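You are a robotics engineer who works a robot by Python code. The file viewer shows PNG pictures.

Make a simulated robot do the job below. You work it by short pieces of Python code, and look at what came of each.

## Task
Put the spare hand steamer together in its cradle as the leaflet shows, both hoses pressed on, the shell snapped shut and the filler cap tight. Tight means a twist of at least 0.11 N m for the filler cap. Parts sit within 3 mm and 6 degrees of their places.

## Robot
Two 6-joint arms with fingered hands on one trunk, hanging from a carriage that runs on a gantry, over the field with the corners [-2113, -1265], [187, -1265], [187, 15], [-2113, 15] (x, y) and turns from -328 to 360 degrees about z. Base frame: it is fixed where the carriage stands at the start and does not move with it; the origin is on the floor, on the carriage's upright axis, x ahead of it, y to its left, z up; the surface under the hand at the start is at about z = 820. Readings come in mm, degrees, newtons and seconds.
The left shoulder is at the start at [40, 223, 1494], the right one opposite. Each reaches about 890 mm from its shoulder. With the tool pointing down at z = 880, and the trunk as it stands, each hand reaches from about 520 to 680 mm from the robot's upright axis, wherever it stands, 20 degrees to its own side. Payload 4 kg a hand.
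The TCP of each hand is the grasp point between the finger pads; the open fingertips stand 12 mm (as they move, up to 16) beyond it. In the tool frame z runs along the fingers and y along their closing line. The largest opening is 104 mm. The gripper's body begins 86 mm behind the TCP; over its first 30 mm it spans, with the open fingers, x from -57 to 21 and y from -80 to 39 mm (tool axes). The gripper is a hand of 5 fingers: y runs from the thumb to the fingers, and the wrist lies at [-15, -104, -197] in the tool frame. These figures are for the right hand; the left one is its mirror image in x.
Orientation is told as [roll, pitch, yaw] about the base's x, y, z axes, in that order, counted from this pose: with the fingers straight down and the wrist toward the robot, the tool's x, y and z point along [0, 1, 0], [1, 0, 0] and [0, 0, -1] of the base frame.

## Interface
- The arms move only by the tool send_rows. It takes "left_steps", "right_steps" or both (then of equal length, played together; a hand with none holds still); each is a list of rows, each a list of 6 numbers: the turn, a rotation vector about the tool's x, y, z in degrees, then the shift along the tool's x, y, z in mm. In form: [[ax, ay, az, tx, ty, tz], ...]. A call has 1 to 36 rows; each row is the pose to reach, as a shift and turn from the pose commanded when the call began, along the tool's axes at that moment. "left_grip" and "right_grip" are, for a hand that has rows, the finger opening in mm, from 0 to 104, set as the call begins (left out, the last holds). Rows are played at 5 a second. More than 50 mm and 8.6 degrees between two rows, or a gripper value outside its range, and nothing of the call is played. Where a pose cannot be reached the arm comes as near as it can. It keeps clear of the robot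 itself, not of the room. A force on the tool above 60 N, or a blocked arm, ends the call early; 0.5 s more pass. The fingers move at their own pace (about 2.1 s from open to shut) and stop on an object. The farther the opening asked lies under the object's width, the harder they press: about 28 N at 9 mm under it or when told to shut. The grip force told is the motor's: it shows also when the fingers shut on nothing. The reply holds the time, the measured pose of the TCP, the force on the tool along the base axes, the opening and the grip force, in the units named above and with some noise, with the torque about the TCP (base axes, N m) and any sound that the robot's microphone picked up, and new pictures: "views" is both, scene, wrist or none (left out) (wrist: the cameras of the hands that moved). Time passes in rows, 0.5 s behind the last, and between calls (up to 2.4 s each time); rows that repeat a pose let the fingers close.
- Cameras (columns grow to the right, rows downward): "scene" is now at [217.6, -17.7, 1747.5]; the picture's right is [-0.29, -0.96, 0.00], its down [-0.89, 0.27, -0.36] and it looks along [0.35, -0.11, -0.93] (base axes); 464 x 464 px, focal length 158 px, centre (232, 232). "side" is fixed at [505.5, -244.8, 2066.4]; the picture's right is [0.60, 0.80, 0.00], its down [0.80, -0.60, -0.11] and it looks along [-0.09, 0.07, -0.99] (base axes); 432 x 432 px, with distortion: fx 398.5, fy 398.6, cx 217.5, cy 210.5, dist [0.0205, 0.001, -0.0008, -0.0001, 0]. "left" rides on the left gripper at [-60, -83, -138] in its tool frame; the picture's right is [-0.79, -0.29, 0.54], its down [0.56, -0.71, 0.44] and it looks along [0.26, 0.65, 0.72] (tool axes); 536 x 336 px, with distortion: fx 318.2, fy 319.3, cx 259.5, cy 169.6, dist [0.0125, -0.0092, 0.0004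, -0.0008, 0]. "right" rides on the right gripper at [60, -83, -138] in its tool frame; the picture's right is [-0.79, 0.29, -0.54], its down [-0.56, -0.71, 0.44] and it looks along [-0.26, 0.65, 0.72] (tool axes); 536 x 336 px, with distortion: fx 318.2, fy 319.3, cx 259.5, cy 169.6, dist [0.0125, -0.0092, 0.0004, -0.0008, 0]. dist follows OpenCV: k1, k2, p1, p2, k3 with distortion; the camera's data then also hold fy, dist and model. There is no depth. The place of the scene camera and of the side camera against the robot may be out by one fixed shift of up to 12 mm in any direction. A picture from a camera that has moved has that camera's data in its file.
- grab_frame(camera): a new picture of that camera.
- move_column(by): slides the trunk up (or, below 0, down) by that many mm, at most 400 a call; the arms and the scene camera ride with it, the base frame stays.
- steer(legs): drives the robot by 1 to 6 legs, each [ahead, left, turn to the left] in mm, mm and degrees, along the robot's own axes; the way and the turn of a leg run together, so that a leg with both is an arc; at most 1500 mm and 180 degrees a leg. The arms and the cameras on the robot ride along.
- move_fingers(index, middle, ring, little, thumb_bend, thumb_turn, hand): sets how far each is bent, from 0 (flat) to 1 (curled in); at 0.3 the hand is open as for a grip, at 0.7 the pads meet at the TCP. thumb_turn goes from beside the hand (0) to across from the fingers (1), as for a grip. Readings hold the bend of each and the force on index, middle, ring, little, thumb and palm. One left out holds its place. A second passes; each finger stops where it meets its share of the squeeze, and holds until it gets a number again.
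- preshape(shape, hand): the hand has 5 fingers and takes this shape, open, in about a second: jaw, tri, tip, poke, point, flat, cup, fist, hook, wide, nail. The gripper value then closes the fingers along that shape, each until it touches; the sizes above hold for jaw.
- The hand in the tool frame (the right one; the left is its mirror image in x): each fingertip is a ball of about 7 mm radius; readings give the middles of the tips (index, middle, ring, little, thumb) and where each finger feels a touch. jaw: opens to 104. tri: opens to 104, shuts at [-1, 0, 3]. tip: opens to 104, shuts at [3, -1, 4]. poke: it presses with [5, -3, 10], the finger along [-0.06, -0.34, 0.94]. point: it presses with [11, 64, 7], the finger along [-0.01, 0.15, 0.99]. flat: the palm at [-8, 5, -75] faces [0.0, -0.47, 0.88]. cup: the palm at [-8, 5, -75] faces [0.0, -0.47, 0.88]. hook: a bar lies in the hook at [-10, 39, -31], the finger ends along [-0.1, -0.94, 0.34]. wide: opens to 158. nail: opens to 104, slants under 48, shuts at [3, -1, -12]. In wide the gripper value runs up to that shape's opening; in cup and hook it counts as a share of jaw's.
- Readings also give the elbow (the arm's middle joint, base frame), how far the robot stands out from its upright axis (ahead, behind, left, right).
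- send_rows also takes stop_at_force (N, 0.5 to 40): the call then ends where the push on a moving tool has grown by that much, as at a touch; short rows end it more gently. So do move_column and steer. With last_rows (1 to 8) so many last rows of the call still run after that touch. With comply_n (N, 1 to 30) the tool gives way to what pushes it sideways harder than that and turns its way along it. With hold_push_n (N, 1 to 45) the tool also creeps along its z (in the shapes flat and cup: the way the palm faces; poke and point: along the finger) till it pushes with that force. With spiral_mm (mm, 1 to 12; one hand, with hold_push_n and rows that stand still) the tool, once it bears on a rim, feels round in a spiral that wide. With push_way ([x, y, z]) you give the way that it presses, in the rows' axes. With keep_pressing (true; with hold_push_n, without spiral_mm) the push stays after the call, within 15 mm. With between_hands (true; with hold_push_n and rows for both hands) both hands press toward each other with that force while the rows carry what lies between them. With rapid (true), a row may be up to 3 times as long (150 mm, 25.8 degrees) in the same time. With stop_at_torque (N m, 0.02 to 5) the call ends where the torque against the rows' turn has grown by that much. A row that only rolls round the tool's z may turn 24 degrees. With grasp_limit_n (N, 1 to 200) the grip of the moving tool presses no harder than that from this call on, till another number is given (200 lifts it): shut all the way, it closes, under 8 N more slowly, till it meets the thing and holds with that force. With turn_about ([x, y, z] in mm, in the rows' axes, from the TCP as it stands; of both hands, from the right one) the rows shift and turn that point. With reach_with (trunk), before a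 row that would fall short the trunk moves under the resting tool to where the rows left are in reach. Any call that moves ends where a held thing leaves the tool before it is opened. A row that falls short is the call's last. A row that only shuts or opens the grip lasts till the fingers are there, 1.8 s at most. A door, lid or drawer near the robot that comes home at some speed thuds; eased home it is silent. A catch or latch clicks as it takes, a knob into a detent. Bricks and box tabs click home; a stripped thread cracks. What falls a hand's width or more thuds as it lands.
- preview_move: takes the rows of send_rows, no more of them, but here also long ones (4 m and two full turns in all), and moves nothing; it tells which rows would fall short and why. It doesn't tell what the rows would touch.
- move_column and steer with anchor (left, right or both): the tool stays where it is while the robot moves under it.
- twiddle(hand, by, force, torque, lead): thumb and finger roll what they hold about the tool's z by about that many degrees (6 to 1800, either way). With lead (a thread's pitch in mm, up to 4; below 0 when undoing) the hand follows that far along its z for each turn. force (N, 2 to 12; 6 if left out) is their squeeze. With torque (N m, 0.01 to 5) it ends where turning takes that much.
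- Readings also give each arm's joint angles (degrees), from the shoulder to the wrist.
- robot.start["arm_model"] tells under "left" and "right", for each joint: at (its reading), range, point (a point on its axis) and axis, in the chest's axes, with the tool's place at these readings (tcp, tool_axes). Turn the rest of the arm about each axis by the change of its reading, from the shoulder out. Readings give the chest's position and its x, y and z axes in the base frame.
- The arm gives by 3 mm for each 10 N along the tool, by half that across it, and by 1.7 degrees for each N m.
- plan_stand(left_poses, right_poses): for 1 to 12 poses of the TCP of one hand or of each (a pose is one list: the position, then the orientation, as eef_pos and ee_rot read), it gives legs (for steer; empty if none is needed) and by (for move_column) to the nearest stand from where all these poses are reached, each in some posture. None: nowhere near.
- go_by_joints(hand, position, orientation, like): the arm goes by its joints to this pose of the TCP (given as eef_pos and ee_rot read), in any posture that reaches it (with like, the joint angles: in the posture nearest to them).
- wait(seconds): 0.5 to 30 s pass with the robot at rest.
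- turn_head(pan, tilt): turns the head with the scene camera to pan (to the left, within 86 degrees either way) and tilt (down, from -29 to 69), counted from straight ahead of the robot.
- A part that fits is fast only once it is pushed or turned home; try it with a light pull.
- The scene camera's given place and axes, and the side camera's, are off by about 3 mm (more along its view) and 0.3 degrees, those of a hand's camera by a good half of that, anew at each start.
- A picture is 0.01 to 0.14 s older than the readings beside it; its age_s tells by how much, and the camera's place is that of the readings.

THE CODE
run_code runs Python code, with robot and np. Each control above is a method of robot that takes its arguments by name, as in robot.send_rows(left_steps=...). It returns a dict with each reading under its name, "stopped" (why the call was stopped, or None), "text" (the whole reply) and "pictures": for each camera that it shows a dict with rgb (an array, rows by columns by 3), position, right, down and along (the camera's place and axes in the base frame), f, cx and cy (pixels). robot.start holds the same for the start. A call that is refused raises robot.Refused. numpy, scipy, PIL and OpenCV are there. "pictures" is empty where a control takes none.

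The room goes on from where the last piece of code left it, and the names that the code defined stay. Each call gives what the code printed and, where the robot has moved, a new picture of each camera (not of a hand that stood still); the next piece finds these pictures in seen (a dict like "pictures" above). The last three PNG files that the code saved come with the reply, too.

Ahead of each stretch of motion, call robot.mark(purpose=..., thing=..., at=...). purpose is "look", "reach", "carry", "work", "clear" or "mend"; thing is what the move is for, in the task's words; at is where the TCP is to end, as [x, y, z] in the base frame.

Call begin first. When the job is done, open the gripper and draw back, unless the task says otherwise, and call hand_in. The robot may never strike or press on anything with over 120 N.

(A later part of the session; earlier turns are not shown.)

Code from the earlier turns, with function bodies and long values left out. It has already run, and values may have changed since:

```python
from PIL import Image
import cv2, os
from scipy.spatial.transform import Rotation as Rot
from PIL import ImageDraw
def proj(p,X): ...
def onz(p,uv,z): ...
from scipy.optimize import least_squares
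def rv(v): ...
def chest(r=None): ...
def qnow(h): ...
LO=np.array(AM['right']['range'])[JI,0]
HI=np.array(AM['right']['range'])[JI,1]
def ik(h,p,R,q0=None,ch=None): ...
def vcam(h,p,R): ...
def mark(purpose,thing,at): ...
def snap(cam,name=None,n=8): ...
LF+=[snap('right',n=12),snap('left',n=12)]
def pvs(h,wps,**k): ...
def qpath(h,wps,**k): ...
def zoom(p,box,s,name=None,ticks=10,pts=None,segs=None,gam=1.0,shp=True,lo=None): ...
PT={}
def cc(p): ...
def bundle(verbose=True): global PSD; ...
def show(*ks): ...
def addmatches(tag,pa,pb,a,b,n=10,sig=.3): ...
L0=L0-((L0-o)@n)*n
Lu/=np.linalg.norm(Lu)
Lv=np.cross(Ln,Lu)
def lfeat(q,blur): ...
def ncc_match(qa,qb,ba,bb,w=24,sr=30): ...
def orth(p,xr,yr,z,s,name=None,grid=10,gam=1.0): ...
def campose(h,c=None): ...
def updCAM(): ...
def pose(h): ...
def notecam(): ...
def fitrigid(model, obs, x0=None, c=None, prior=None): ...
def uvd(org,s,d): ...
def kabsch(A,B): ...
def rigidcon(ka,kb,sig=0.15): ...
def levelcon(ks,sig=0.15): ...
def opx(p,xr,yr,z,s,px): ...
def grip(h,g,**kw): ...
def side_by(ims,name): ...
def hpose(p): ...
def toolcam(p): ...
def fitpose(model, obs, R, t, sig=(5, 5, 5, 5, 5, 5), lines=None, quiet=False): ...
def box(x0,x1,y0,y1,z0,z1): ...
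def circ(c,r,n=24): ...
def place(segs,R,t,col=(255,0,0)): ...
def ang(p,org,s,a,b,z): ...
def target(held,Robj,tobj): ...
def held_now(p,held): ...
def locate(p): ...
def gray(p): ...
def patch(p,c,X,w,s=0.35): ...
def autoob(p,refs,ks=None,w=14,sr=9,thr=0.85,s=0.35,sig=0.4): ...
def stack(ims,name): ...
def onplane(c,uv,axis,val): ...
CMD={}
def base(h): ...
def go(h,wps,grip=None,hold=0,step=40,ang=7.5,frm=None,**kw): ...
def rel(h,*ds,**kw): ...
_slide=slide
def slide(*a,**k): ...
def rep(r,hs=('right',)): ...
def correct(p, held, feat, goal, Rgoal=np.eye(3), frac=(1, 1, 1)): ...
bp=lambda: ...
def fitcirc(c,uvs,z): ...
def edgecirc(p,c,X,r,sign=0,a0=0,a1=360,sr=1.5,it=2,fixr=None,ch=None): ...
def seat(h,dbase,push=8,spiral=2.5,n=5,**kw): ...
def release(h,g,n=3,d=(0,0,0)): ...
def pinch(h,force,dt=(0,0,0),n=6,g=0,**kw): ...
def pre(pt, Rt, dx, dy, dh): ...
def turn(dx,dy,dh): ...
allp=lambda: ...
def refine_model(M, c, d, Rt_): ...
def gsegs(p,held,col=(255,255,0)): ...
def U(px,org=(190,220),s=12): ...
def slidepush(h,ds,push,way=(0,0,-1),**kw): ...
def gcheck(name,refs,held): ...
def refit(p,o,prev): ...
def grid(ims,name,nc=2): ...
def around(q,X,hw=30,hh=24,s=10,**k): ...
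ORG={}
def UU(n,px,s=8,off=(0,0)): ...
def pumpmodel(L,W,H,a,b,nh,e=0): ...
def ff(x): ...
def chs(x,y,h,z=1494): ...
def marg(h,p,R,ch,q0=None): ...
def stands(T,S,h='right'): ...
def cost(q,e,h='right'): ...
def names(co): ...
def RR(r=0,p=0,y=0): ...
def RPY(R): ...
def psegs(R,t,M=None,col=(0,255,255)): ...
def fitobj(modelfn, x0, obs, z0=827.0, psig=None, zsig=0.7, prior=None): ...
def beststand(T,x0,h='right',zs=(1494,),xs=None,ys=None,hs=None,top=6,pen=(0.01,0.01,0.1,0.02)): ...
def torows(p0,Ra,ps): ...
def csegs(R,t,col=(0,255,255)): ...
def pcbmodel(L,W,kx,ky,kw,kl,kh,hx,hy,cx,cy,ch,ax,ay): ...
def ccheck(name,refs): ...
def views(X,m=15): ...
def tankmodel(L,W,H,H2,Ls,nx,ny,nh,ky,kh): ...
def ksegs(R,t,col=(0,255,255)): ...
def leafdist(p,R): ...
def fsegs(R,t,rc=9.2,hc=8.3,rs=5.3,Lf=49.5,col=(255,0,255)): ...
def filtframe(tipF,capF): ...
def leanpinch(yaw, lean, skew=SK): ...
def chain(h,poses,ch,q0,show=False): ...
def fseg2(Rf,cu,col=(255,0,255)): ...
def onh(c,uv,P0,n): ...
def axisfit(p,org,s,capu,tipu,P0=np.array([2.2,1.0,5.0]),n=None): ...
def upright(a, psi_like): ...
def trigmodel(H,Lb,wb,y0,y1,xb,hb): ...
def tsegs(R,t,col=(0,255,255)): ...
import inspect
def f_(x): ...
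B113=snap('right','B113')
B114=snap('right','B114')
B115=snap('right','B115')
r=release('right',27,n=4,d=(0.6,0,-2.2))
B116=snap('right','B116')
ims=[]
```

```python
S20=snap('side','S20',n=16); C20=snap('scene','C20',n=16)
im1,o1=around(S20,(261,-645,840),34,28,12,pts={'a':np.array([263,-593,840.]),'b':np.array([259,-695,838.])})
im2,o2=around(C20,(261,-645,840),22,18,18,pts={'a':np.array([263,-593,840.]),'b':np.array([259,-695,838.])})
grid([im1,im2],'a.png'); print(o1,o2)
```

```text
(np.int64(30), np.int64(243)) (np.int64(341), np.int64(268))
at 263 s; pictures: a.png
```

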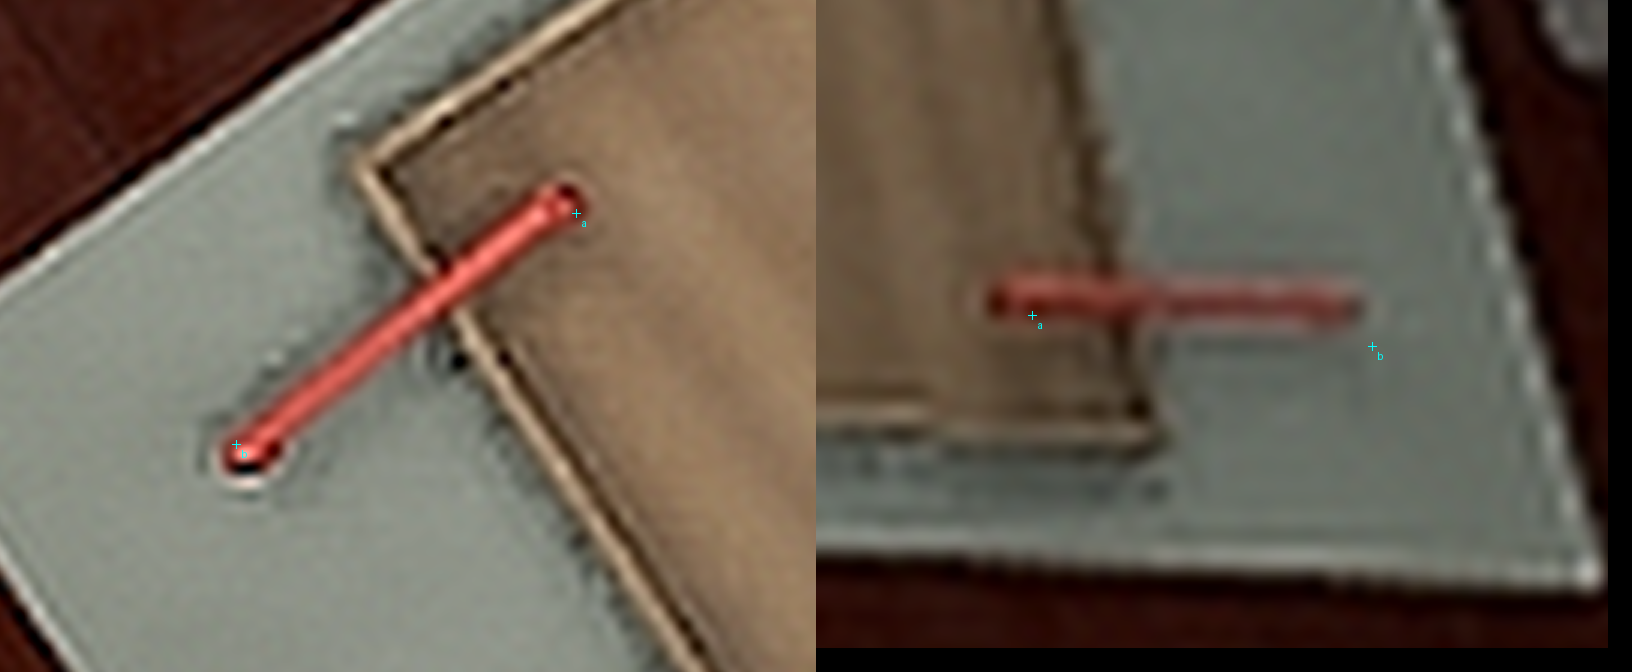

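```python
print(onz(cc(S20),np.array(o1)+np.array([560,203])/12,843),onz(cc(S20),np.array(o1)+np.array([248,455])/12,837),onz(cc(S20),np.array(o1)+np.array([449,290])/12,838))
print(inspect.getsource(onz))
def raysof(c,uv):
    return np.array([(lambda X:(X-c['position'])/np.linalg.norm(X-c['position']))(onz(c,u,c['position'][2]-100)) for u in uv])
def sd_cyl(X,r,z0,z1):
    a=np.hypot(X[...,0],X[...,1])-r; b=np.maximum(z0-X[...,2],X[...,2]-z1)
    return np.minimum(np.maximum(a,b),0)+np.hypot(np.maximum(a,0),np.maximum(b,0))
def sd_hose(X,L,r,h,rc,hc):
    # origin midway between the legs' bottoms, bar along y
    Y=X.copy(); Y[...,1]=np.abs(Y[...,1])-L/2
    bar=np.sqrt(Y[...,0]**2+np.maximum(Y[...,1],0)**2+(Y[...,2]-h)**2)-r
    leg=np.sqrt(Y[...,0]**2+Y[...,1]**2+(Y[...,2]-np.clip(Y[...,2],hc,h))**2)-r
    return np.minimum(np.minimum(bar,leg),sd_cyl(Y,rc,0,hc))
def raymin(sdf,o,D,R,t,half=25,n=161):
    s0=(t-o)@D.T; s=s0[:,None]+np.linspace(-half,half,n)[None]
    X=(o+s[...,None]*D[:,None,:]-t)@R
    return sdf(X).min(1)
def outline(q,box,score,thr,s=6,step=5,big=1):
    x0,y0,x1,y1=box; M=np.array([[s,0,-x0*s],[0,s,-y0*s]],float)
    im=cv2.warpAffine(q['rgb'].astype(np.float32),M,(int((x1-x0)*s),int((y1-y0)*s)),flags=cv2.INTER_CUBIC)
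    m=(score(im)>thr).astype(np.uint8); cs,_=cv2.findContours(m,cv2.RETR_EXTERNAL,cv2.CHAIN_APPROX_NONE)
    cs=sorted(cs,key=len)[::-1][:big]; c=np.concatenate([c[::step,0] for c in cs]).astype(float)
    c=c[(c[:,0]>1)&(c[:,1]>1)&(c[:,0]<m.shape[1]-2)&(c[:,1]<m.shape[0]-2)]
    return c/s+[x0,y0]
blue=lambda im:(im[...,2]-im[...,0])/(im.sum(-1)+30)
obsb=[]
for n in ['B17','B19','B21','B22','B15','B105']:
    q=globals()[n]; o=ORG[n]; uv=outline(q,(o[0]-5,o[1]-8,o[0]+75,o[1]+70),blue,0.11); obsb.append((q,uv,raysof(cc(q),uv)))
def ff(x):
    R=rv([0,0,x[2]]); out=[]
    for i,(q,uv,D) in enumerate(obsb):
        t=np.array([x[0],x[1],821.7])+x[9+3*i:12+3*i]
        out.append((raymin(lambda X:sd_hose(X,*x[3:8]),cc(q)['position'],D,R,t)-x[8]*np.linalg.norm(cc(q)['position']-t)/318)/0.4)
    out.append(x[9:]/1.2); out.append([x[8]/0.5]); return np.concatenate(out)
s=least_squares(ff,np.r_[260,-168,-50,23,3.2,14,4.8,9,0,np.zeros(18)],loss='soft_l1',diff_step=None,x_scale=1.0); print(s.x[:9].round(2),s.x[9:].round(1),np.sqrt(np.mean(s.fun**2)))
HB=s.x.copy()
ims=[]
for (q,uv,D) in obsb:
    o=ORG[q['name']]; im=zoom(cc(q),(o[0],o[1],o[0]+72,o[1]+56),6); d=ImageDraw.Draw(im)
    for u in (uv-o)*6: d.point(tuple(u),fill=(255,255,0))
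    ims.append(im)
grid(ims,'a.png',3)
```

```text
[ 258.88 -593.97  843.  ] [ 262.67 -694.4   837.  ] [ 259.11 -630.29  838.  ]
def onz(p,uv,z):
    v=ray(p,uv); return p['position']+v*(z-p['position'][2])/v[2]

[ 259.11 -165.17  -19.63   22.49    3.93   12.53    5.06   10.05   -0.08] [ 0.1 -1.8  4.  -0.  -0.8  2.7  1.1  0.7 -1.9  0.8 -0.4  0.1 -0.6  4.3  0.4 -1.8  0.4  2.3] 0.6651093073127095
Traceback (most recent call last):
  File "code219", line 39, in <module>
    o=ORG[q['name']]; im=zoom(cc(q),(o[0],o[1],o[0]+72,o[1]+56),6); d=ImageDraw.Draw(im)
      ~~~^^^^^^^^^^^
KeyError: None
at 263 s; pictures: none, as the robot has not moved
```

```python
def hsegs(R,t,L,r,h,rc,hc,col=(255,255,0)):
    out=[]
    for sy in (-1,1):
        out+=[([R@np.array(q)+t for q in circ([0,sy*L/2,z],rc)],col) for z in (0,hc)]
        out.append(([R@np.array([0,sy*L/2,z])+t for z in (0,h)],col))
    out.append(([R@np.array([0,sy*L/2,h])+t for sy in (-1,1)],col)); return out
ims=[]
for i,(n,(q,uv,D)) in enumerate(zip(['B17','B19','B21','B22','B15','B105'],obsb)):
    o=ORG[n]; im=zoom(cc(q),(o[0],o[1],o[0]+72,o[1]+64),6,segs=hsegs(rv([0,0,HB[2]]),np.r_[HB[:2],821.7]+HB[9+3*i:12+3*i],*HB[3:8],col=(255,0,0))); d=ImageDraw.Draw(im)
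    for u in (uv-o)*6: d.ellipse((u[0]-1,u[1]-1,u[0]+1,u[1]+1),fill=(255,255,0))
    ims.append(im)
grid(ims,'a.png',3)
```

```text
at 263 s; pictures: a.png
```

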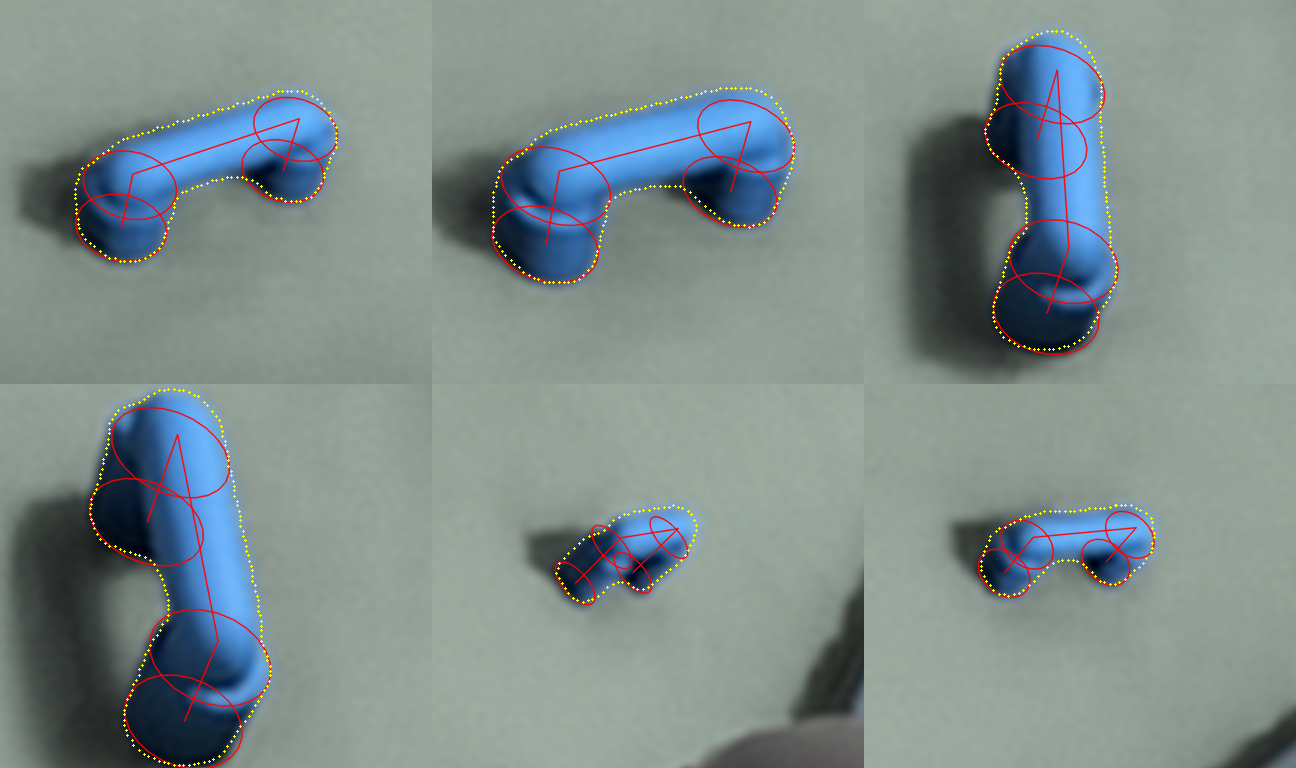

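```python
print(chest(), qnow('right'))
T={'hose':((261,-648,842),RR(7,0,2)),'hoseup':((261,-648,920),RR(4,0,2)),'place':((402,-161,897),0),'placeup':((402,-161,925),0)}
stands(T,[(-18,7,19.9),(-18,7,10),(-18,-60,10),(-18,7,0)])
beststand(T,(-18,7,20,1494),xs=(-60,-18,20),ys=(7,-50,-100,-150),hs=(0,10,20,30))
```

```text
(array([ -17.6,    7.1, 1493.7]), array([[ 0.94, -0.34,  0.  ],
       [ 0.34,  0.94,  0.  ],
       [ 0.  ,  0.  ,  1.  ]])) [-27.6  -4.2 103.9 -21.5 -41.1  28.4]
(-18, 7, 19.9)
    hose [-21.  41.   7. -19.  52.  64.] 17.9
    hoseup [-55.  51.  51.  10.  34.  60.] 0.0
    place [-23.  -1. 102. -17. -45.  28.] 0.0
    placeup [-24.  -1. 108. -16. -50.  26.] 0.0
(-18, 7, 10)
    hose [ -5.  51.  19. 130. -48. -93.] 6.5
    hoseup [-40.  54.  49. -17.  33.  76.] 0.0
    place [-16.  -9.  98. -16. -46.  12.] 0.0
    placeup [-16. -10. 104. -15. -51.  10.] 0.0
(-18, -60, 10)
    hose [-30.  52.  57. 135. -26. -77.] 0.0
    hoseup [-53.  56.  74.   4.  15.  61.] 0.0
    place [-14. -19.  93. -27. -43.  13.] 0.0
    placeup [-14. -21.  99. -26. -48.   9.] 0.0
(-18, 7, 0)
    hose [ 10.  47.  21. 108. -49. -85.] 4.4
    hoseup [-24.  61.  67. 113. -29. -56.] 0.0
    place [-10. -16.  92. -16. -46.  -1.] 0.0
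    placeup [-10. -18.  98. -16. -51.  -3.] 0.0
29.3 (-60, -50, 20, 1494) [-31, 52, 40, 155, -34, -91] [-62, 58, 74, 40, 17, 37] [-13, -7, 95, -23, -47, 27] [-14, -8, 101, -22, -52, 24]
55.6 (-18, -50, 20, 1494) [-35, 40, 34, -11, 39, 65] [-65, 55, 74, 40, 22, 35] [-20, -10, 99, -25, -45, 26] [-20, -11, 105, -24, -49, 23]
62.6 (20, 7, 10, 1494) [-10, 51, 18, 137, -51, -97] [-48, 54, 54, -5, 32, 67] [-22, -11, 102, -17, -44, 11] [-22, -12, 108, -16, -49, 8]
87.9 (-60, -50, 10, 1494) [-20, 51, 51, 124, -30, -71] [-45, 69, 75, 145, -12, -69] [-7, -15, 89, -24, -45, 15] [-8, -16, 95, -23, -50, 11]
113.9 (-60, -50, 30, 1494) [-28, 37, 10, -7, 53, 64] [-65, 49, 64, 35, 29, 43] [-21, 1, 99, -23, -48, 42] [-22, 1, 105, -21, -53, 39]
114.1 (-18, 7, 10, 1494) [-5, 51, 19, 130, -48, -93] [-42, 67, 58, 160, -28, -87] [-16, -9, 98, -16, -46, 12] [-16, -10, 104, -15, -51, 10]
at 263 s; pictures: none, as the robot has not moved
```

```python
def ikq(p,R,S,h='right',q0=None):
    y_=RPY(R)[2]; q0=np.array([-15,10,90,-10,-45,-float(np.clip(y_-S[2],-120,120))]) if q0 is None else np.array(q0,float)
    q,e=ik(h,np.array(p,float),R,q0,chs(*S)); return q.round(0),round(e,1)
for S in [(-18,-200,20),(-18,-250,20),(-18,-300,20),(-18,-200,10),(-18,-250,10),(-60,-250,20),(-60,-200,10),(-80,-250,10)]:
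    print(S,ikq((261,-648,842),RR(7,0,2),S),ikq((261,-648,925),RR(0,0,2),S))
print('place red');
for S in [(-18,7,20),(-18,7,30),(-18,7,40),(-60,7,30),(-60,7,40),(-100,7,30)]:
    print(S,ikq((402,-161,925),RR(0,0,0),S),ikq((402,-161,895),RR(0,0,0),S),'| blue',ikq((259,-165,834),RR(0,0,-20),S),ikq((402,-72,895),RR(0,0,0),S),ikq((402,-72,925),RR(0,0,0),S))
print(LO,HI)
```

```text
(-18, -200, 20) (array([-50.,  36.,  81.,  21.,   5.,  33.]), np.float64(5.9)) (array([-65.,  55.,  86., -90., -15., 162.]), np.float64(18.3))
(-18, -250, 20) (array([-49.,  31.,  84.,  -4.,  -0.,  53.]), np.float64(10.1)) (array([-65.,  47.,  97., -63., -17., 124.]), np.float64(4.9))
(-18, -300, 20) (array([-48.,  25.,  87., -26.,  -4.,  70.]), np.float64(4.8)) (array([-61.,  34., 106., -38., -21.,  86.]), np.float64(0.0))
(-18, -200, 10) (array([-41.,  37.,  89.,  45., -10.,   3.]), np.float64(0.0)) (array([-56.,  50.,  95., -40.,  -8.,  96.]), np.float64(0.0))
(-18, -250, 10) (array([-41.,  30.,  93.,  28., -14.,  13.]), np.float64(0.0)) (array([-53.,  38., 107., -10., -20.,  54.]), np.float64(0.0))
(-60, -250, 20) (array([-45.,  32.,  82., -10.,  -1.,  60.]), np.float64(0.6)) (array([-61.,  48.,  97., -48., -16., 110.]), np.float64(0.0))
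(-60, -200, 10) (array([-35.,  37.,  86.,  48., -15.,  -0.]), np.float64(0.0)) (array([-48.,  46., 100.,   0., -17.,  52.]), np.float64(0.0))
(-80, -250, 10) (array([-31.,  30.,  89.,  33., -21.,   8.]), np.float64(0.0)) (array([-42.,  37., 106.,   7., -28.,  37.]), np.float64(0.0))
place red
(-18, 7, 20) (array([-24.,  -1., 108., -16., -50.,  26.]), np.float64(0.0)) (array([-23.,  -1., 101., -17., -45.,  28.]), np.float64(0.0)) | blue (array([-38., -10.,  90., -58., -31.,  77.]), np.float64(0.0)) (array([-18., -15.,  96., -30., -44.,  27.]), np.float64(0.0)) (array([-19., -17., 103., -29., -48.,  22.]), np.float64(0.0))
(-18, 7, 30) (array([-33.,   8., 111., -19., -48.,  46.]), np.float64(0.0)) (array([-32.,   7., 104., -21., -43.,  47.]), np.float64(0.0)) | blue (array([-43.,  -7.,  91., -60., -35.,  92.]), np.float64(0.0)) (array([-24.,  -7., 100., -31., -45.,  41.]), np.float64(0.0)) (array([-25.,  -9., 107., -29., -50.,  36.]), np.float64(0.0))
(-18, 7, 40) (array([-44.,  16., 112., -25., -46.,  68.]), np.float64(0.0)) (array([-42.,  14., 105., -27., -41.,  69.]), np.float64(0.0)) | blue (array([-47.,  -5.,  91., -62., -38., 105.]), np.float64(0.0)) (array([-31.,  -0., 103., -32., -47.,  57.]), np.float64(0.0)) (array([-33.,  -1., 110., -30., -51.,  53.]), np.float64(0.0))
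(-60, 7, 30) (array([-27.,  12., 107., -15., -50.,  45.]), np.float64(0.0)) (array([-26.,  11., 101., -17., -45.,  46.]), np.float64(0.0)) | blue (array([-38.,  -4.,  91., -53., -38.,  85.]), np.float64(0.0)) (array([-18.,  -3.,  97., -27., -48.,  41.]), np.float64(0.0)) (array([-19.,  -4., 103., -25., -53.,  37.]), np.float64(0.0))
(-60, 7, 40) (array([-39.,  21., 109., -19., -48.,  67.]), np.float64(0.0)) (array([-37.,  19., 102., -21., -43.,  67.]), np.float64(0.0)) | blue (array([-43.,  -1.,  91., -54., -41.,  99.]), np.float64(0.0)) (array([-26.,   5., 101., -27., -49.,  56.]), np.float64(0.0)) (array([-28.,   5., 107., -25., -54.,  54.]), np.float64(0.0))
(-100, 7, 30) (array([-22.,  15., 103., -11., -52.,  44.]), np.float64(0.0)) (array([-20.,  13.,  96., -13., -46.,  45.]), np.float64(0.0)) | blue (array([-33.,  -1.,  90., -47., -41.,  81.]), np.float64(0.0)) (array([-13.,  -0.,  93., -23., -49.,  41.]), np.float64(0.0)) (array([-13.,  -0.,  99., -22., -55.,  38.]), np.float64(0.0))
[ -66.  -23.    2. -164. -115. -172.] [170. 147. 144. 164. 115. 172.]
at 263 s; pictures: none, as the robot has not moved
```

```python
pl=pose('left')[0]; c_=chest()[0]
for S in [(-60,-150,0),(-60,-200,0),(-60,-250,0),(-60,-300,0),(-60,-100,-10),(-60,-150,-10),(-60,-200,-10),(-60,-350,10),(-60,-400,10),(-60,-450,20),(-60,-500,20)]:
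    l=np.array([S[0],S[1],c_[2]])+rv([0,0,S[2]-19.9])@(pl-c_)
    print(S,*ikq((261,-648,842),RR(7,0,2),S),*ikq((261,-648,925),RR(0,0,2),S),'left',l.round())
```

```text
(-60, -150, 0) [-19.  37.  78.  65. -28. -26.] 0.0 [-32.  45.  98.  36. -28.   9.] 0.0 left [319. 103. 956.]
(-60, -200, 0) [-21.  31.  85.  50. -29. -15.] 0.0 [-31.  37. 104.  26. -33.  12.] 0.0 left [319.  53. 956.]
(-60, -250, 0) [-22.  25.  90.  38. -31.  -9.] 0.0 [-30.  28. 108.  19. -39.  10.] 0.0 left [319.   3. 956.]
(-60, -300, 0) [-23.  17.  93.  28. -34.  -6.] 0.0 [-29.  18. 111.  12. -45.   6.] 0.0 left [319. -47. 956.]
(-60, -100, -10) [  2.  32.  62.  68. -42. -45.] 0.0 [-11.  38.  88.  50. -42. -19.] 0.0 left [357.  84. 956.]
(-60, -150, -10) [ -4.  28.  73.  57. -41. -34.] 0.0 [-14.  33.  95.  40. -44. -13.] 0.0 left [357.  34. 956.]
(-60, -200, -10) [ -8.  23.  81.  47. -41. -27.] 0.0 [-16.  26. 101.  31. -48. -10.] 0.0 left [357. -16. 956.]
(-60, -350, 10) [-32.  15.  96.  13. -26.  13.] 0.0 [-38.  16. 114.  -1. -40.  22.] 0.0 left [270. -35. 956.]
(-60, -400, 10) [-31.   7.  98.   6. -29.  11.] 0.0 [-35.   4. 115.  -5. -44.  14.] 0.0 left [270. -85. 956.]
(-60, -450, 20) [-37.   3.  97. -11. -24.  31.] 0.0 [-41.  -1. 116. -17. -40.  27.] 0.0 left [210. -82. 956.]
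(-60, -500, 20) [-34.  -5.  97. -16. -26.  28.] 0.0 [-38. -13. 115. -22. -41.  19.] 0.0 left [ 210. -132.  956.]
at 263 s; pictures: none, as the robot has not moved
```

```python
for p_ in [(261,-648,935),(261,-660,930),(261,-648,900),(261,-648,870)]:
    c=vcam('right',np.array(p_,float),RR(0,0,2)); print(p_,proj(c,np.array([[259,-594,846.],[261,-645,840],[263,-694,834],[263,-694,822]])).round().tolist())
S=(-60,-230,0); c_=chest()[0]; dS=(S[0]-c_[0],S[1]-c_[1],S[2]-19.9)
pp,Rp=pre((261,-650,932),RR(3,0,2),*dS); print(pp,RPY(Rp))
p0,R_=pose('right')
wps=[(p0+[0,0,30],R_),(pp,Rp)]
print(pvs('right',wps)); qpath('right',wps,step=40,ang=7.5)
```

```text
(261, -648, 935) [[121.0, 233.0], [181.0, 270.0], [231.0, 301.0], [224.0, 303.0]]
(261, -660, 930) [[107.0, 221.0], [170.0, 260.0], [222.0, 293.0], [215.0, 295.0]]
(261, -648, 900) [[134.0, 216.0], [201.0, 259.0], [255.0, 294.0], [246.0, 297.0]]
(261, -648, 870) [[149.0, 198.0], [222.0, 247.0], [279.0, 287.0], [269.0, 290.0]]
[ 427.19 -278.56  932.  ] [ 3.   0.  21.9]
every row is in reach
   [ 370. -155.  927.] [-29.  -5. 111. -20. -46.  25.] 0.0
   [ 384. -186.  928.] [-29.   5. 112.  -8. -47.  23.] 0.0
   [ 398. -217.  929.] [-30.  16. 112.   3. -45.  21.] 0.0
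   [ 413. -248.  931.] [-31.  26. 110.  14. -41.  18.] 0.0
   [ 427. -279.  932.] [-32.  36. 107.  27. -36.  12.] 0.0
at 263 s; pictures: scene, side
```

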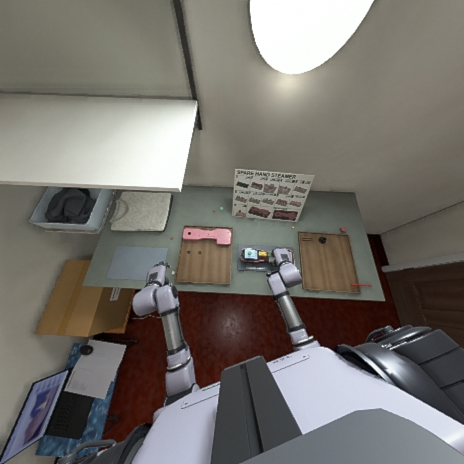

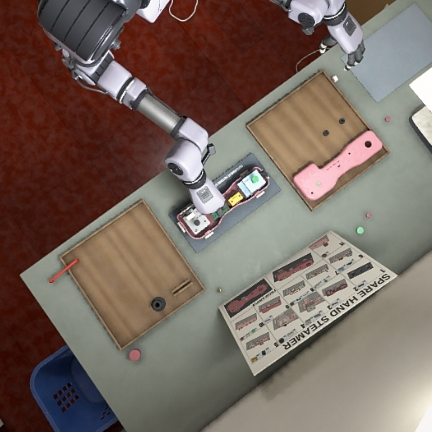

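```python
pp,Rp=pre((257,-668,932),RR(3,0,2),*dS); print(pp)
mark('reach','red hose',(261,-650,842))
p0,R_=pose('right')
r=go('right',[(p0+[0,0,30],R_,20),(pp,Rp)])
B117=snap('right','B117')
r=turn(*dS)
B118=snap('right','B118')
zoom(cc(B117),(0,0,400,336),3,'a.png',pts={k:PT[k] for k in ['c_n1','c_n2','c_pa','k_nip','p_red','c_piv','b_nt','c_pin1','c_pin2']})
zoom(cc(B118),(60,170,280,330),5,'b.png')
```

```text
[ 429.56 -296.85  932.  ]
right t 264.4 p [428.6, -297.8, 929.6] rot [3.0, -0.3, 21.9] F [-0.4, -0.6, 0.1] T [-0.01, 0.01, -0.01] open 26.6 gf 0.0 ff [0.0, 0.0, 0.0, 0.1, 0.0, 0.0]
right t 266.4 p [211.9, -660.8, 930.3] rot [2.9, -0.2, 1.6] F [0.4, -0.1, 0.4] T [0.02, -0.03, 0.01] open 26.5 gf 0.2 ff [0.0, 0.0, 0.0, 0.0, 0.1, 0.0]
left t 266.4 p [278.4, 30.1, 955.2] rot [-0.4, -0.2, -0.2] F [0.8, 0.3, 0.1] T [0.01, -0.02, -0.03] open 69.8 gf 0.2 ff [0.0, 0.1, 0.1, 0.0, 0.1, 0.0]
[-103.2, -222.1, -0.2] [-102.4, -220.8, 1494.2]
at 266 s; pictures: scene, right, left, side, a.png, b.png
```

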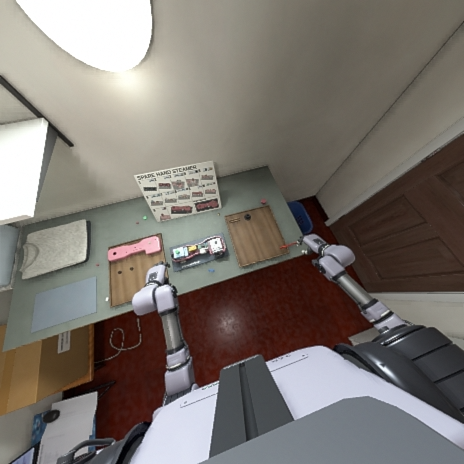

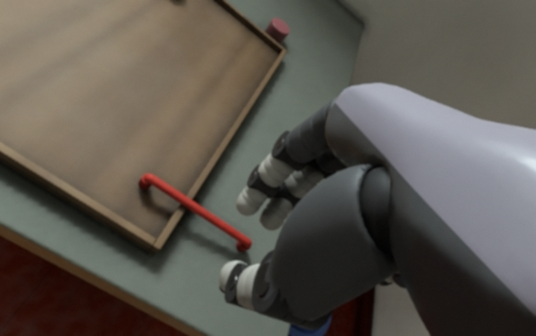

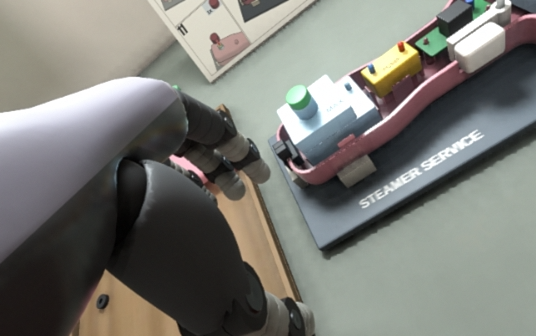

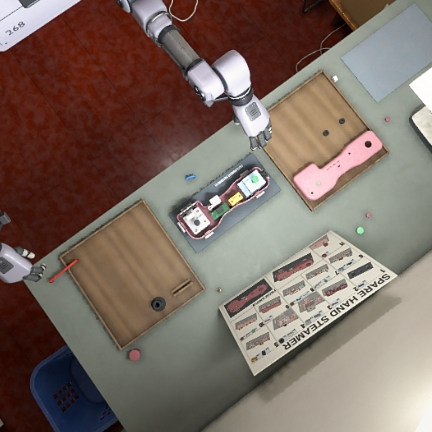

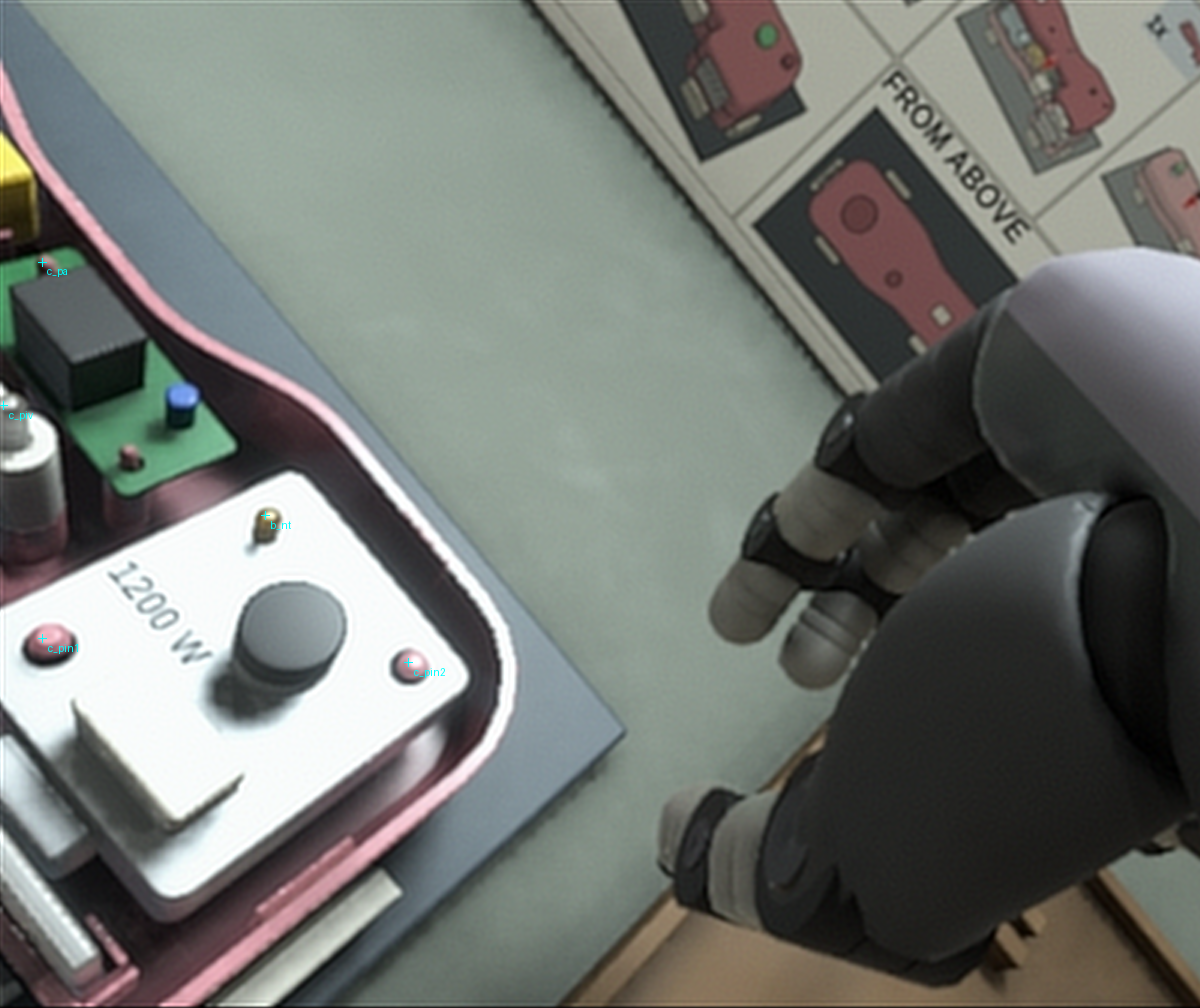

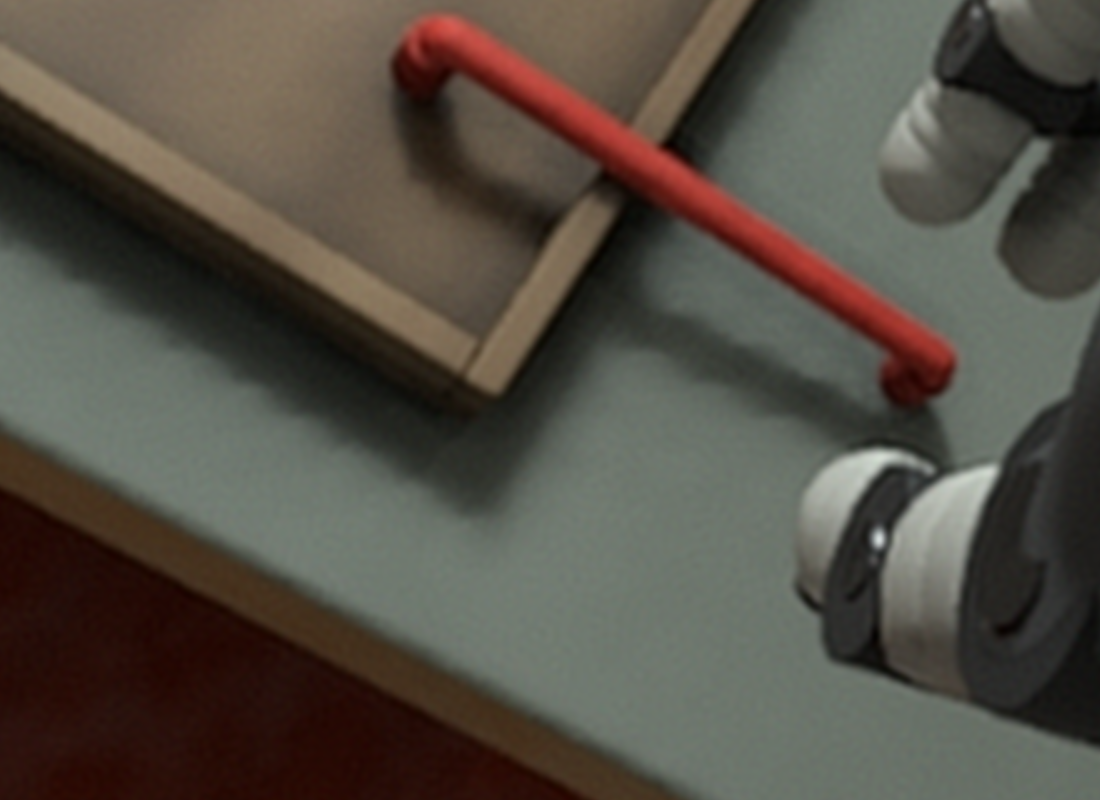

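```python
A20=snap('left','A20')
def turn(dx,dy,dh):
    d=rv([0,0,-dh/2])@np.array([dx,dy,0.]); k=1 if abs(dh)<1e-3 else np.radians(dh/2)/np.sin(np.radians(dh/2))
    r=_slide(d[0]*k,d[1]*k,dh); CMD.clear(); return r
red=lambda im:(im[...,0]-im[...,1])/(im.sum(-1)+30)
uvr=outline(B118,(125,160,262,262),red,0.24,step=8)
def fithose(obs,R,t,dims,free_dims=(),sig=(5,5,5,10,15,10),extra=None,bias=0.0,show=True):
    # obs: [(cam,uv)]; returns R,t,dims
    Ds=[raysof(c,uv) for c,uv in obs]; dims=np.array(dims,float); fd=list(free_dims)
    def ff(x):
        dm=dims.copy(); dm[fd]+=x[7:]
        R_=rv(x[3:6])@R; t_=t+x[:3]+R@np.array([0,0,dims[2]])-R_@np.array([0,0,dims[2]]); out=[]
        for (c,uv),D in zip(obs,Ds):
            out.append((raymin(lambda X:sd_hose(X,*dm),c['position'],D,R_,t_,half=dims[0]/2+20,n=int(dims[0]*3+150))-x[6]*np.linalg.norm(c['position']-t_)/318)/0.5)
        out+=[x[:6]/np.array(sig),[(x[6]-bias)/0.3],x[7:]/1.0]
        if extra: out.append(extra(R_,t_))
        return np.concatenate(out)
    s=least_squares(ff,np.r_[np.zeros(7+len(fd))]+1e-3,loss='soft_l1',diff_step=None); x=s.x
    sd=np.sqrt(np.diag(np.linalg.inv(s.jac.T@s.jac)))
    dm=dims.copy(); dm[fd]+=x[7:]; R_=rv(x[3:6])@R; t_=t+x[:3]+R@np.array([0,0,dims[2]])-R_@np.array([0,0,dims[2]])
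    if show: print('x',x.round(2),'+-',sd.round(1),'rms',np.sqrt(np.mean(s.fun**2)).round(2),'| t',t_.round(2),'rot',Rot.from_matrix(R_).as_euler('xyz',degrees=True).round(1),dm.round(2))
    return R_,t_,dm
DR=[99.5,3.85,12.5,5.0,10.0]
ex=lambda R_,t_:np.array([((R_@np.array([0,-99.5/2,0])+t_)[2]-822.3)/0.7])
Rr_,tr_,dm=fithose([(cc(B118),uvr)],rv([7,0,2]),np.array([261,-645,828.]),DR,extra=ex)
print([ (Rr_@np.array([0,y,z])+tr_).round(1) for y,z in ((49.75,12.5),(0,12.5),(-49.75,12.5),(49.75,0),(-49.75,0))])
im=zoom(cc(B118),(120,155,270,270),7,segs=hsegs(Rr_,tr_,*DR)+[([np.array([x,-630.3,838]) for x in (200,320)],(0,255,255))]); d=ImageDraw.Draw(im)
for u in (uvr-[120,155])*7: d.ellipse((u[0]-1,u[1]-1,u[0]+1,u[1]+1),fill=(0,255,0))
im.save('a.png')
zoom(cc(A20),(270,0,536,200),4,'b.png',pts={k:PT[k] for k in ['c_n1','c_n2','c_pa','k_nip','p_red','c_piv','cr2']})
```

```text
x [ 2.01  1.29  0.84 -0.14  4.09  1.28 -1.05] +- [0.3 0.1 0.6 0.2 1.7 0.3 0.1] rms 1.03 | t [ 262.09 -643.75  828.87] rot [7.  4.  3.3] [99.5   3.85 12.5   5.   10.  ]
[array([ 260.6, -595.9,  847.3]), array([ 263. , -645.2,  841.2]), array([ 265.4, -694.6,  835.2]), array([ 259.7, -594.4,  835. ]), array([ 264.5, -693.1,  822.8])]
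at 266 s; pictures: a.png, b.png
```

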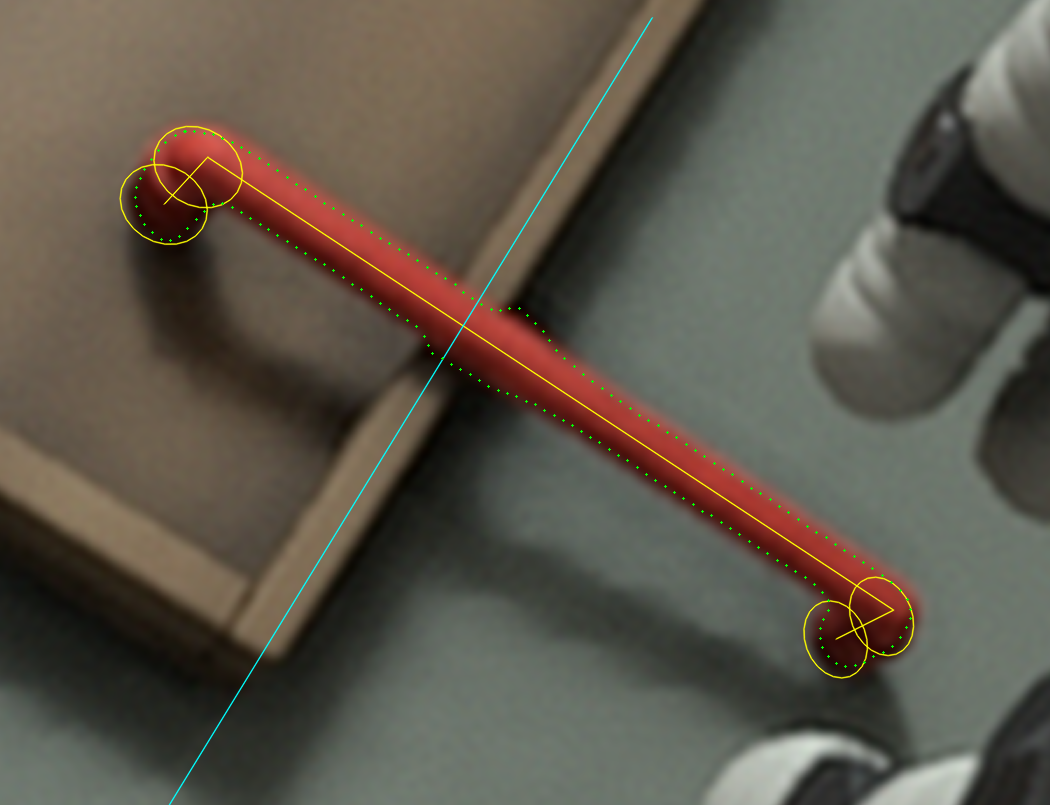

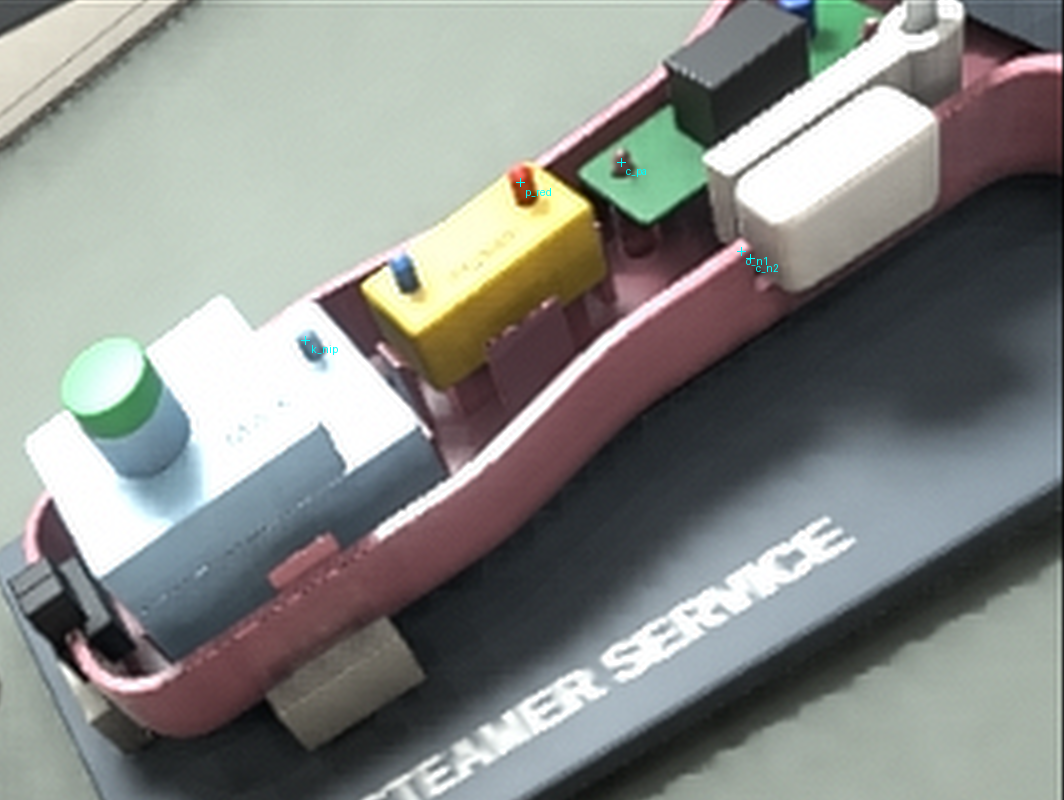

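```python
Rg=RR(7,0,3.3); pg=Rr_@np.array([0,-5,12.5])+tr_-Rg[:,2]*2.5; print(pg)
r=go('right',[(pg+[0,-3,40],Rg),(pg-Rg[:,2]*20,Rg,25)],hold=1)
B119=snap('right','B119')
zoom(cc(B119),(110,130,330,310),5,'a.png',segs=hsegs(Rr_,tr_,*DR)+[([np.array([x,-630.3,838]) for x in (200,320)],(0,255,255))])
print(hpose(B119)[0])
```

```text
[ 263.29 -650.5   843.12]
right t 267.5 p [262.1, -653.2, 862.9] rot [7.1, 0.1, 3.2] F [-0.7, -0.5, -0.3] T [-0.03, -0.02, 0.04] open 26.5 gf 0.1 ff [0.0, 0.1, 0.0, 0.0, 0.0, 0.0]
[ 261.63 -654.15  862.71]
at 268 s; pictures: scene, right, side, a.png
```

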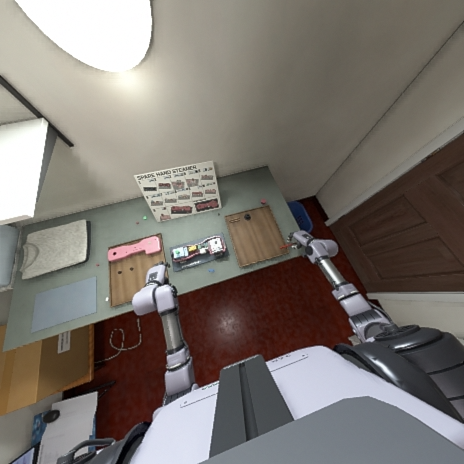

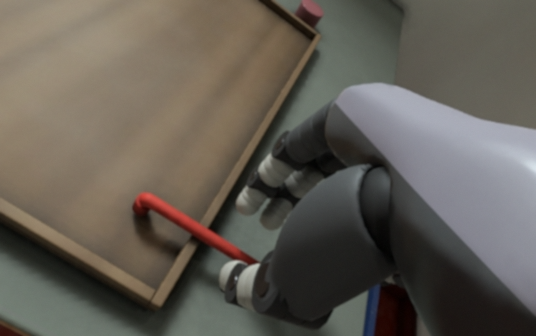

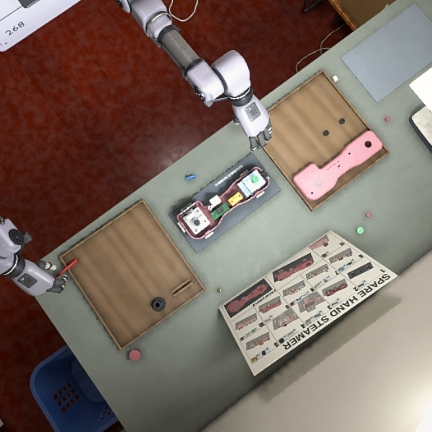

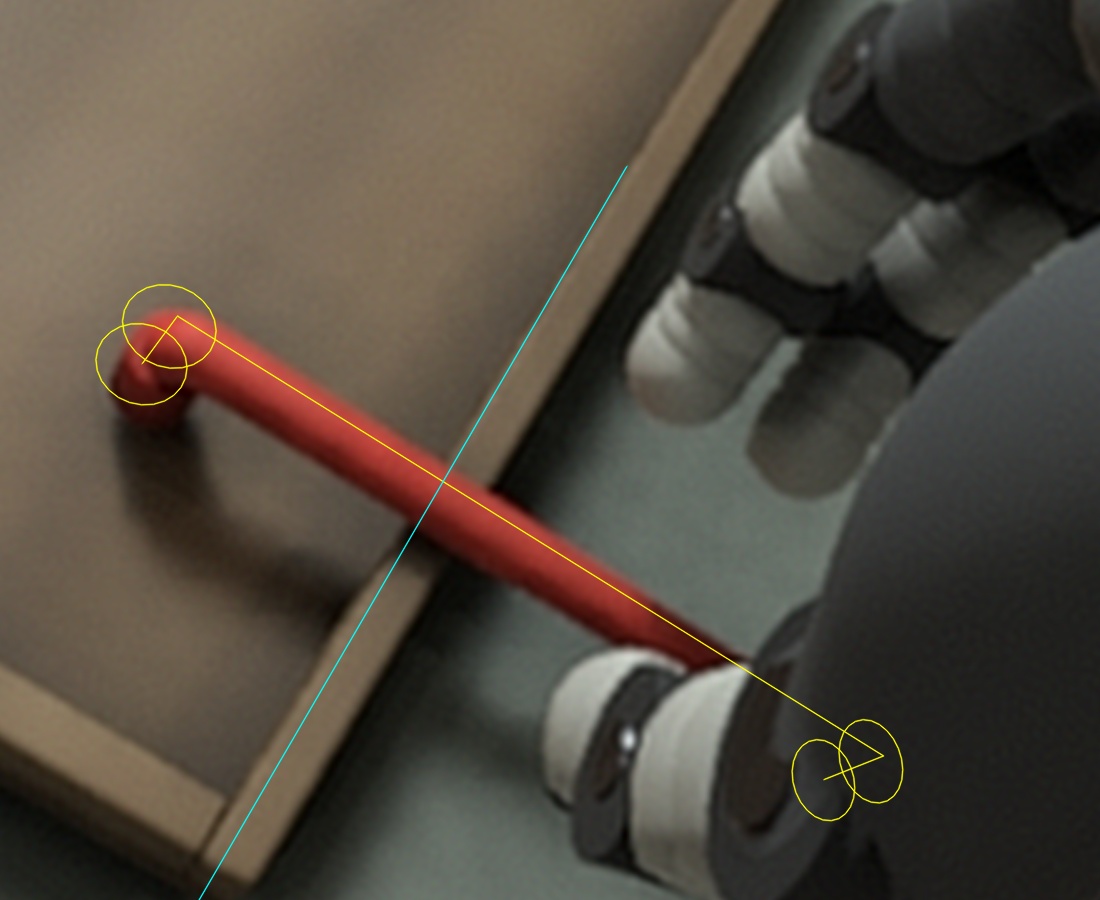

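```python
from scipy import ndimage as ndi
def edgefit(c,sdf,R,t,S,box,mask=None,sr=3.0,half=70,s=3,mind=2.0):
    # outline of the model in the picture, moved to the steepest fall of score S
    x0,y0,x1,y1=box; uu,vv=np.meshgrid(np.arange(x0,x1,1.),np.arange(y0,y1,1.))
    uv=np.c_[uu.ravel(),vv.ravel()]; D=raysv(c,uv)
    F=raymin(sdf,c['position'],D,R,t,half=half,n=int(half*2.5)).reshape(uu.shape)
    Fz=cv2.resize(F.astype(np.float32),None,fx=s,fy=s,interpolation=cv2.INTER_LINEAR)
    cs,_=cv2.findContours((Fz<0).astype(np.uint8),cv2.RETR_EXTERNAL,cv2.CHAIN_APPROX_NONE)
    P_=(np.concatenate([k[::4,0] for k in cs])+.5)/s-.5
    gy,gx=np.gradient(ndi.gaussian_filter(F,0.7)); N=np.c_[ndi.map_coordinates(gx,P_.T[::-1],order=1),ndi.map_coordinates(gy,P_.T[::-1],order=1)]; N/=np.linalg.norm(N,axis=1)[:,None]+1e-9
    ok=(P_[:,0]>1)&(P_[:,1]>1)&(P_[:,0]<x1-x0-2)&(P_[:,1]<y1-y0-2); P_=P_[ok]+[x0,y0]; N=N[ok]
    ts=np.arange(-sr,sr+.01,.1); Q=P_[:,None]+ts[None,:,None]*N[:,None]
    V=ndi.map_coordinates(ndi.gaussian_filter(S,0.5),[Q[...,1],Q[...,0]],order=3); G=-np.gradient(V,ts,axis=1); j=G.argmax(1)
    ok=(j>1)&(j<len(ts)-2)&(G.max(1)>mind); E=Q[np.arange(len(j)),j]
    if mask: ok&=mask(E)
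    return E[ok]
def raysv(c,uv):
    K=np.array([[c['f'],0,c['cx']],[0,c.get('fy',c['f']),c['cy']],[0,0,1]]); n=cv2.undistortPoints(np.array(uv,float).reshape(-1,1,2),K,np.array(c.get('dist',[0]*5),float))[:,0]
    D=np.c_[n,np.ones(len(n))]@np.array([c['right'],c['down'],c['along']]); return D/np.linalg.norm(D,axis=1)[:,None]
print(np.abs(raysv(cc(B119),[[100,200],[300,50]])-raysof(cc(B119),[[100,200],[300,50]])).max())
raysof=raysv
def Sred(q):
    a=q['rgb'].astype(float); return np.log(a[...,0]+25)*40-np.log(a[...,1]+25)*40
def Sred2(q):
    a=q['rgb'].astype(float); return a[...,0]-1.3*a[...,1]
sdr=lambda X:sd_hose(X,*DR)
E118=edgefit(cc(B118),sdr,Rr_,tr_,Sred2(B118),(125,160,262,262))
E119=edgefit(cc(B119),sdr,Rr_,tr_+[-2.5,-1,-0.5],Sred2(B119),(120,175,270,275),mask=lambda E:E[:,0]<228)
ims=[]
for q,E,o in ((B118,E118,(120,155)),(B119,E119,(120,175))):
    im=zoom(cc(q),(o[0],o[1],o[0]+150,o[1]+145),5); d=ImageDraw.Draw(im)
    for u in (E-o)*5: d.ellipse((u[0]-1,u[1]-1,u[0]+1,u[1]+1),fill=(0,255,0))
    ims.append(im)
grid(ims,'a.png')
R1,t1,dm=fithose([(cc(B118),E118)],Rr_,tr_,DR,free_dims=(1,),extra=ex)
R2,t2,dm=fithose([(cc(B119),E119)],R1,t1,dm,sig=(5,5,1.5,0.7,10,1),extra=ex)
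ims=[zoom(cc(q),b,12) for q,b in ((B118,(140,225,180,260)),(B119,(135,280,175,315)),(B118,(268,30,308,65)),(B119,(298,15,338,50)))]
grid(ims,'b.png')
```

```text
5.551115123125783e-16
x [ 0.19 -0.11 -0.1  -0.09 -0.23 -0.16 -0.34 -0.17] +- [0.3 0.1 0.6 0.2 1.5 0.2 0.1 0.1] rms 0.45 | t [ 262.33 -643.88  828.76] rot [6.9 3.7 3.1] [99.5   3.68 12.5   5.   10.  ]
x [-2.17 -2.09 -0.43  0.02 -1.34 -0.19 -0.3 ] +- [0.4 0.2 0.7 0.3 1.3 0.2 0.1] rms 0.34 | t [ 260.45 -645.95  828.31] rot [6.9 2.4 2.9] [99.5   3.68 12.5   5.   10.  ]
at 268 s; pictures: a.png, b.png
```

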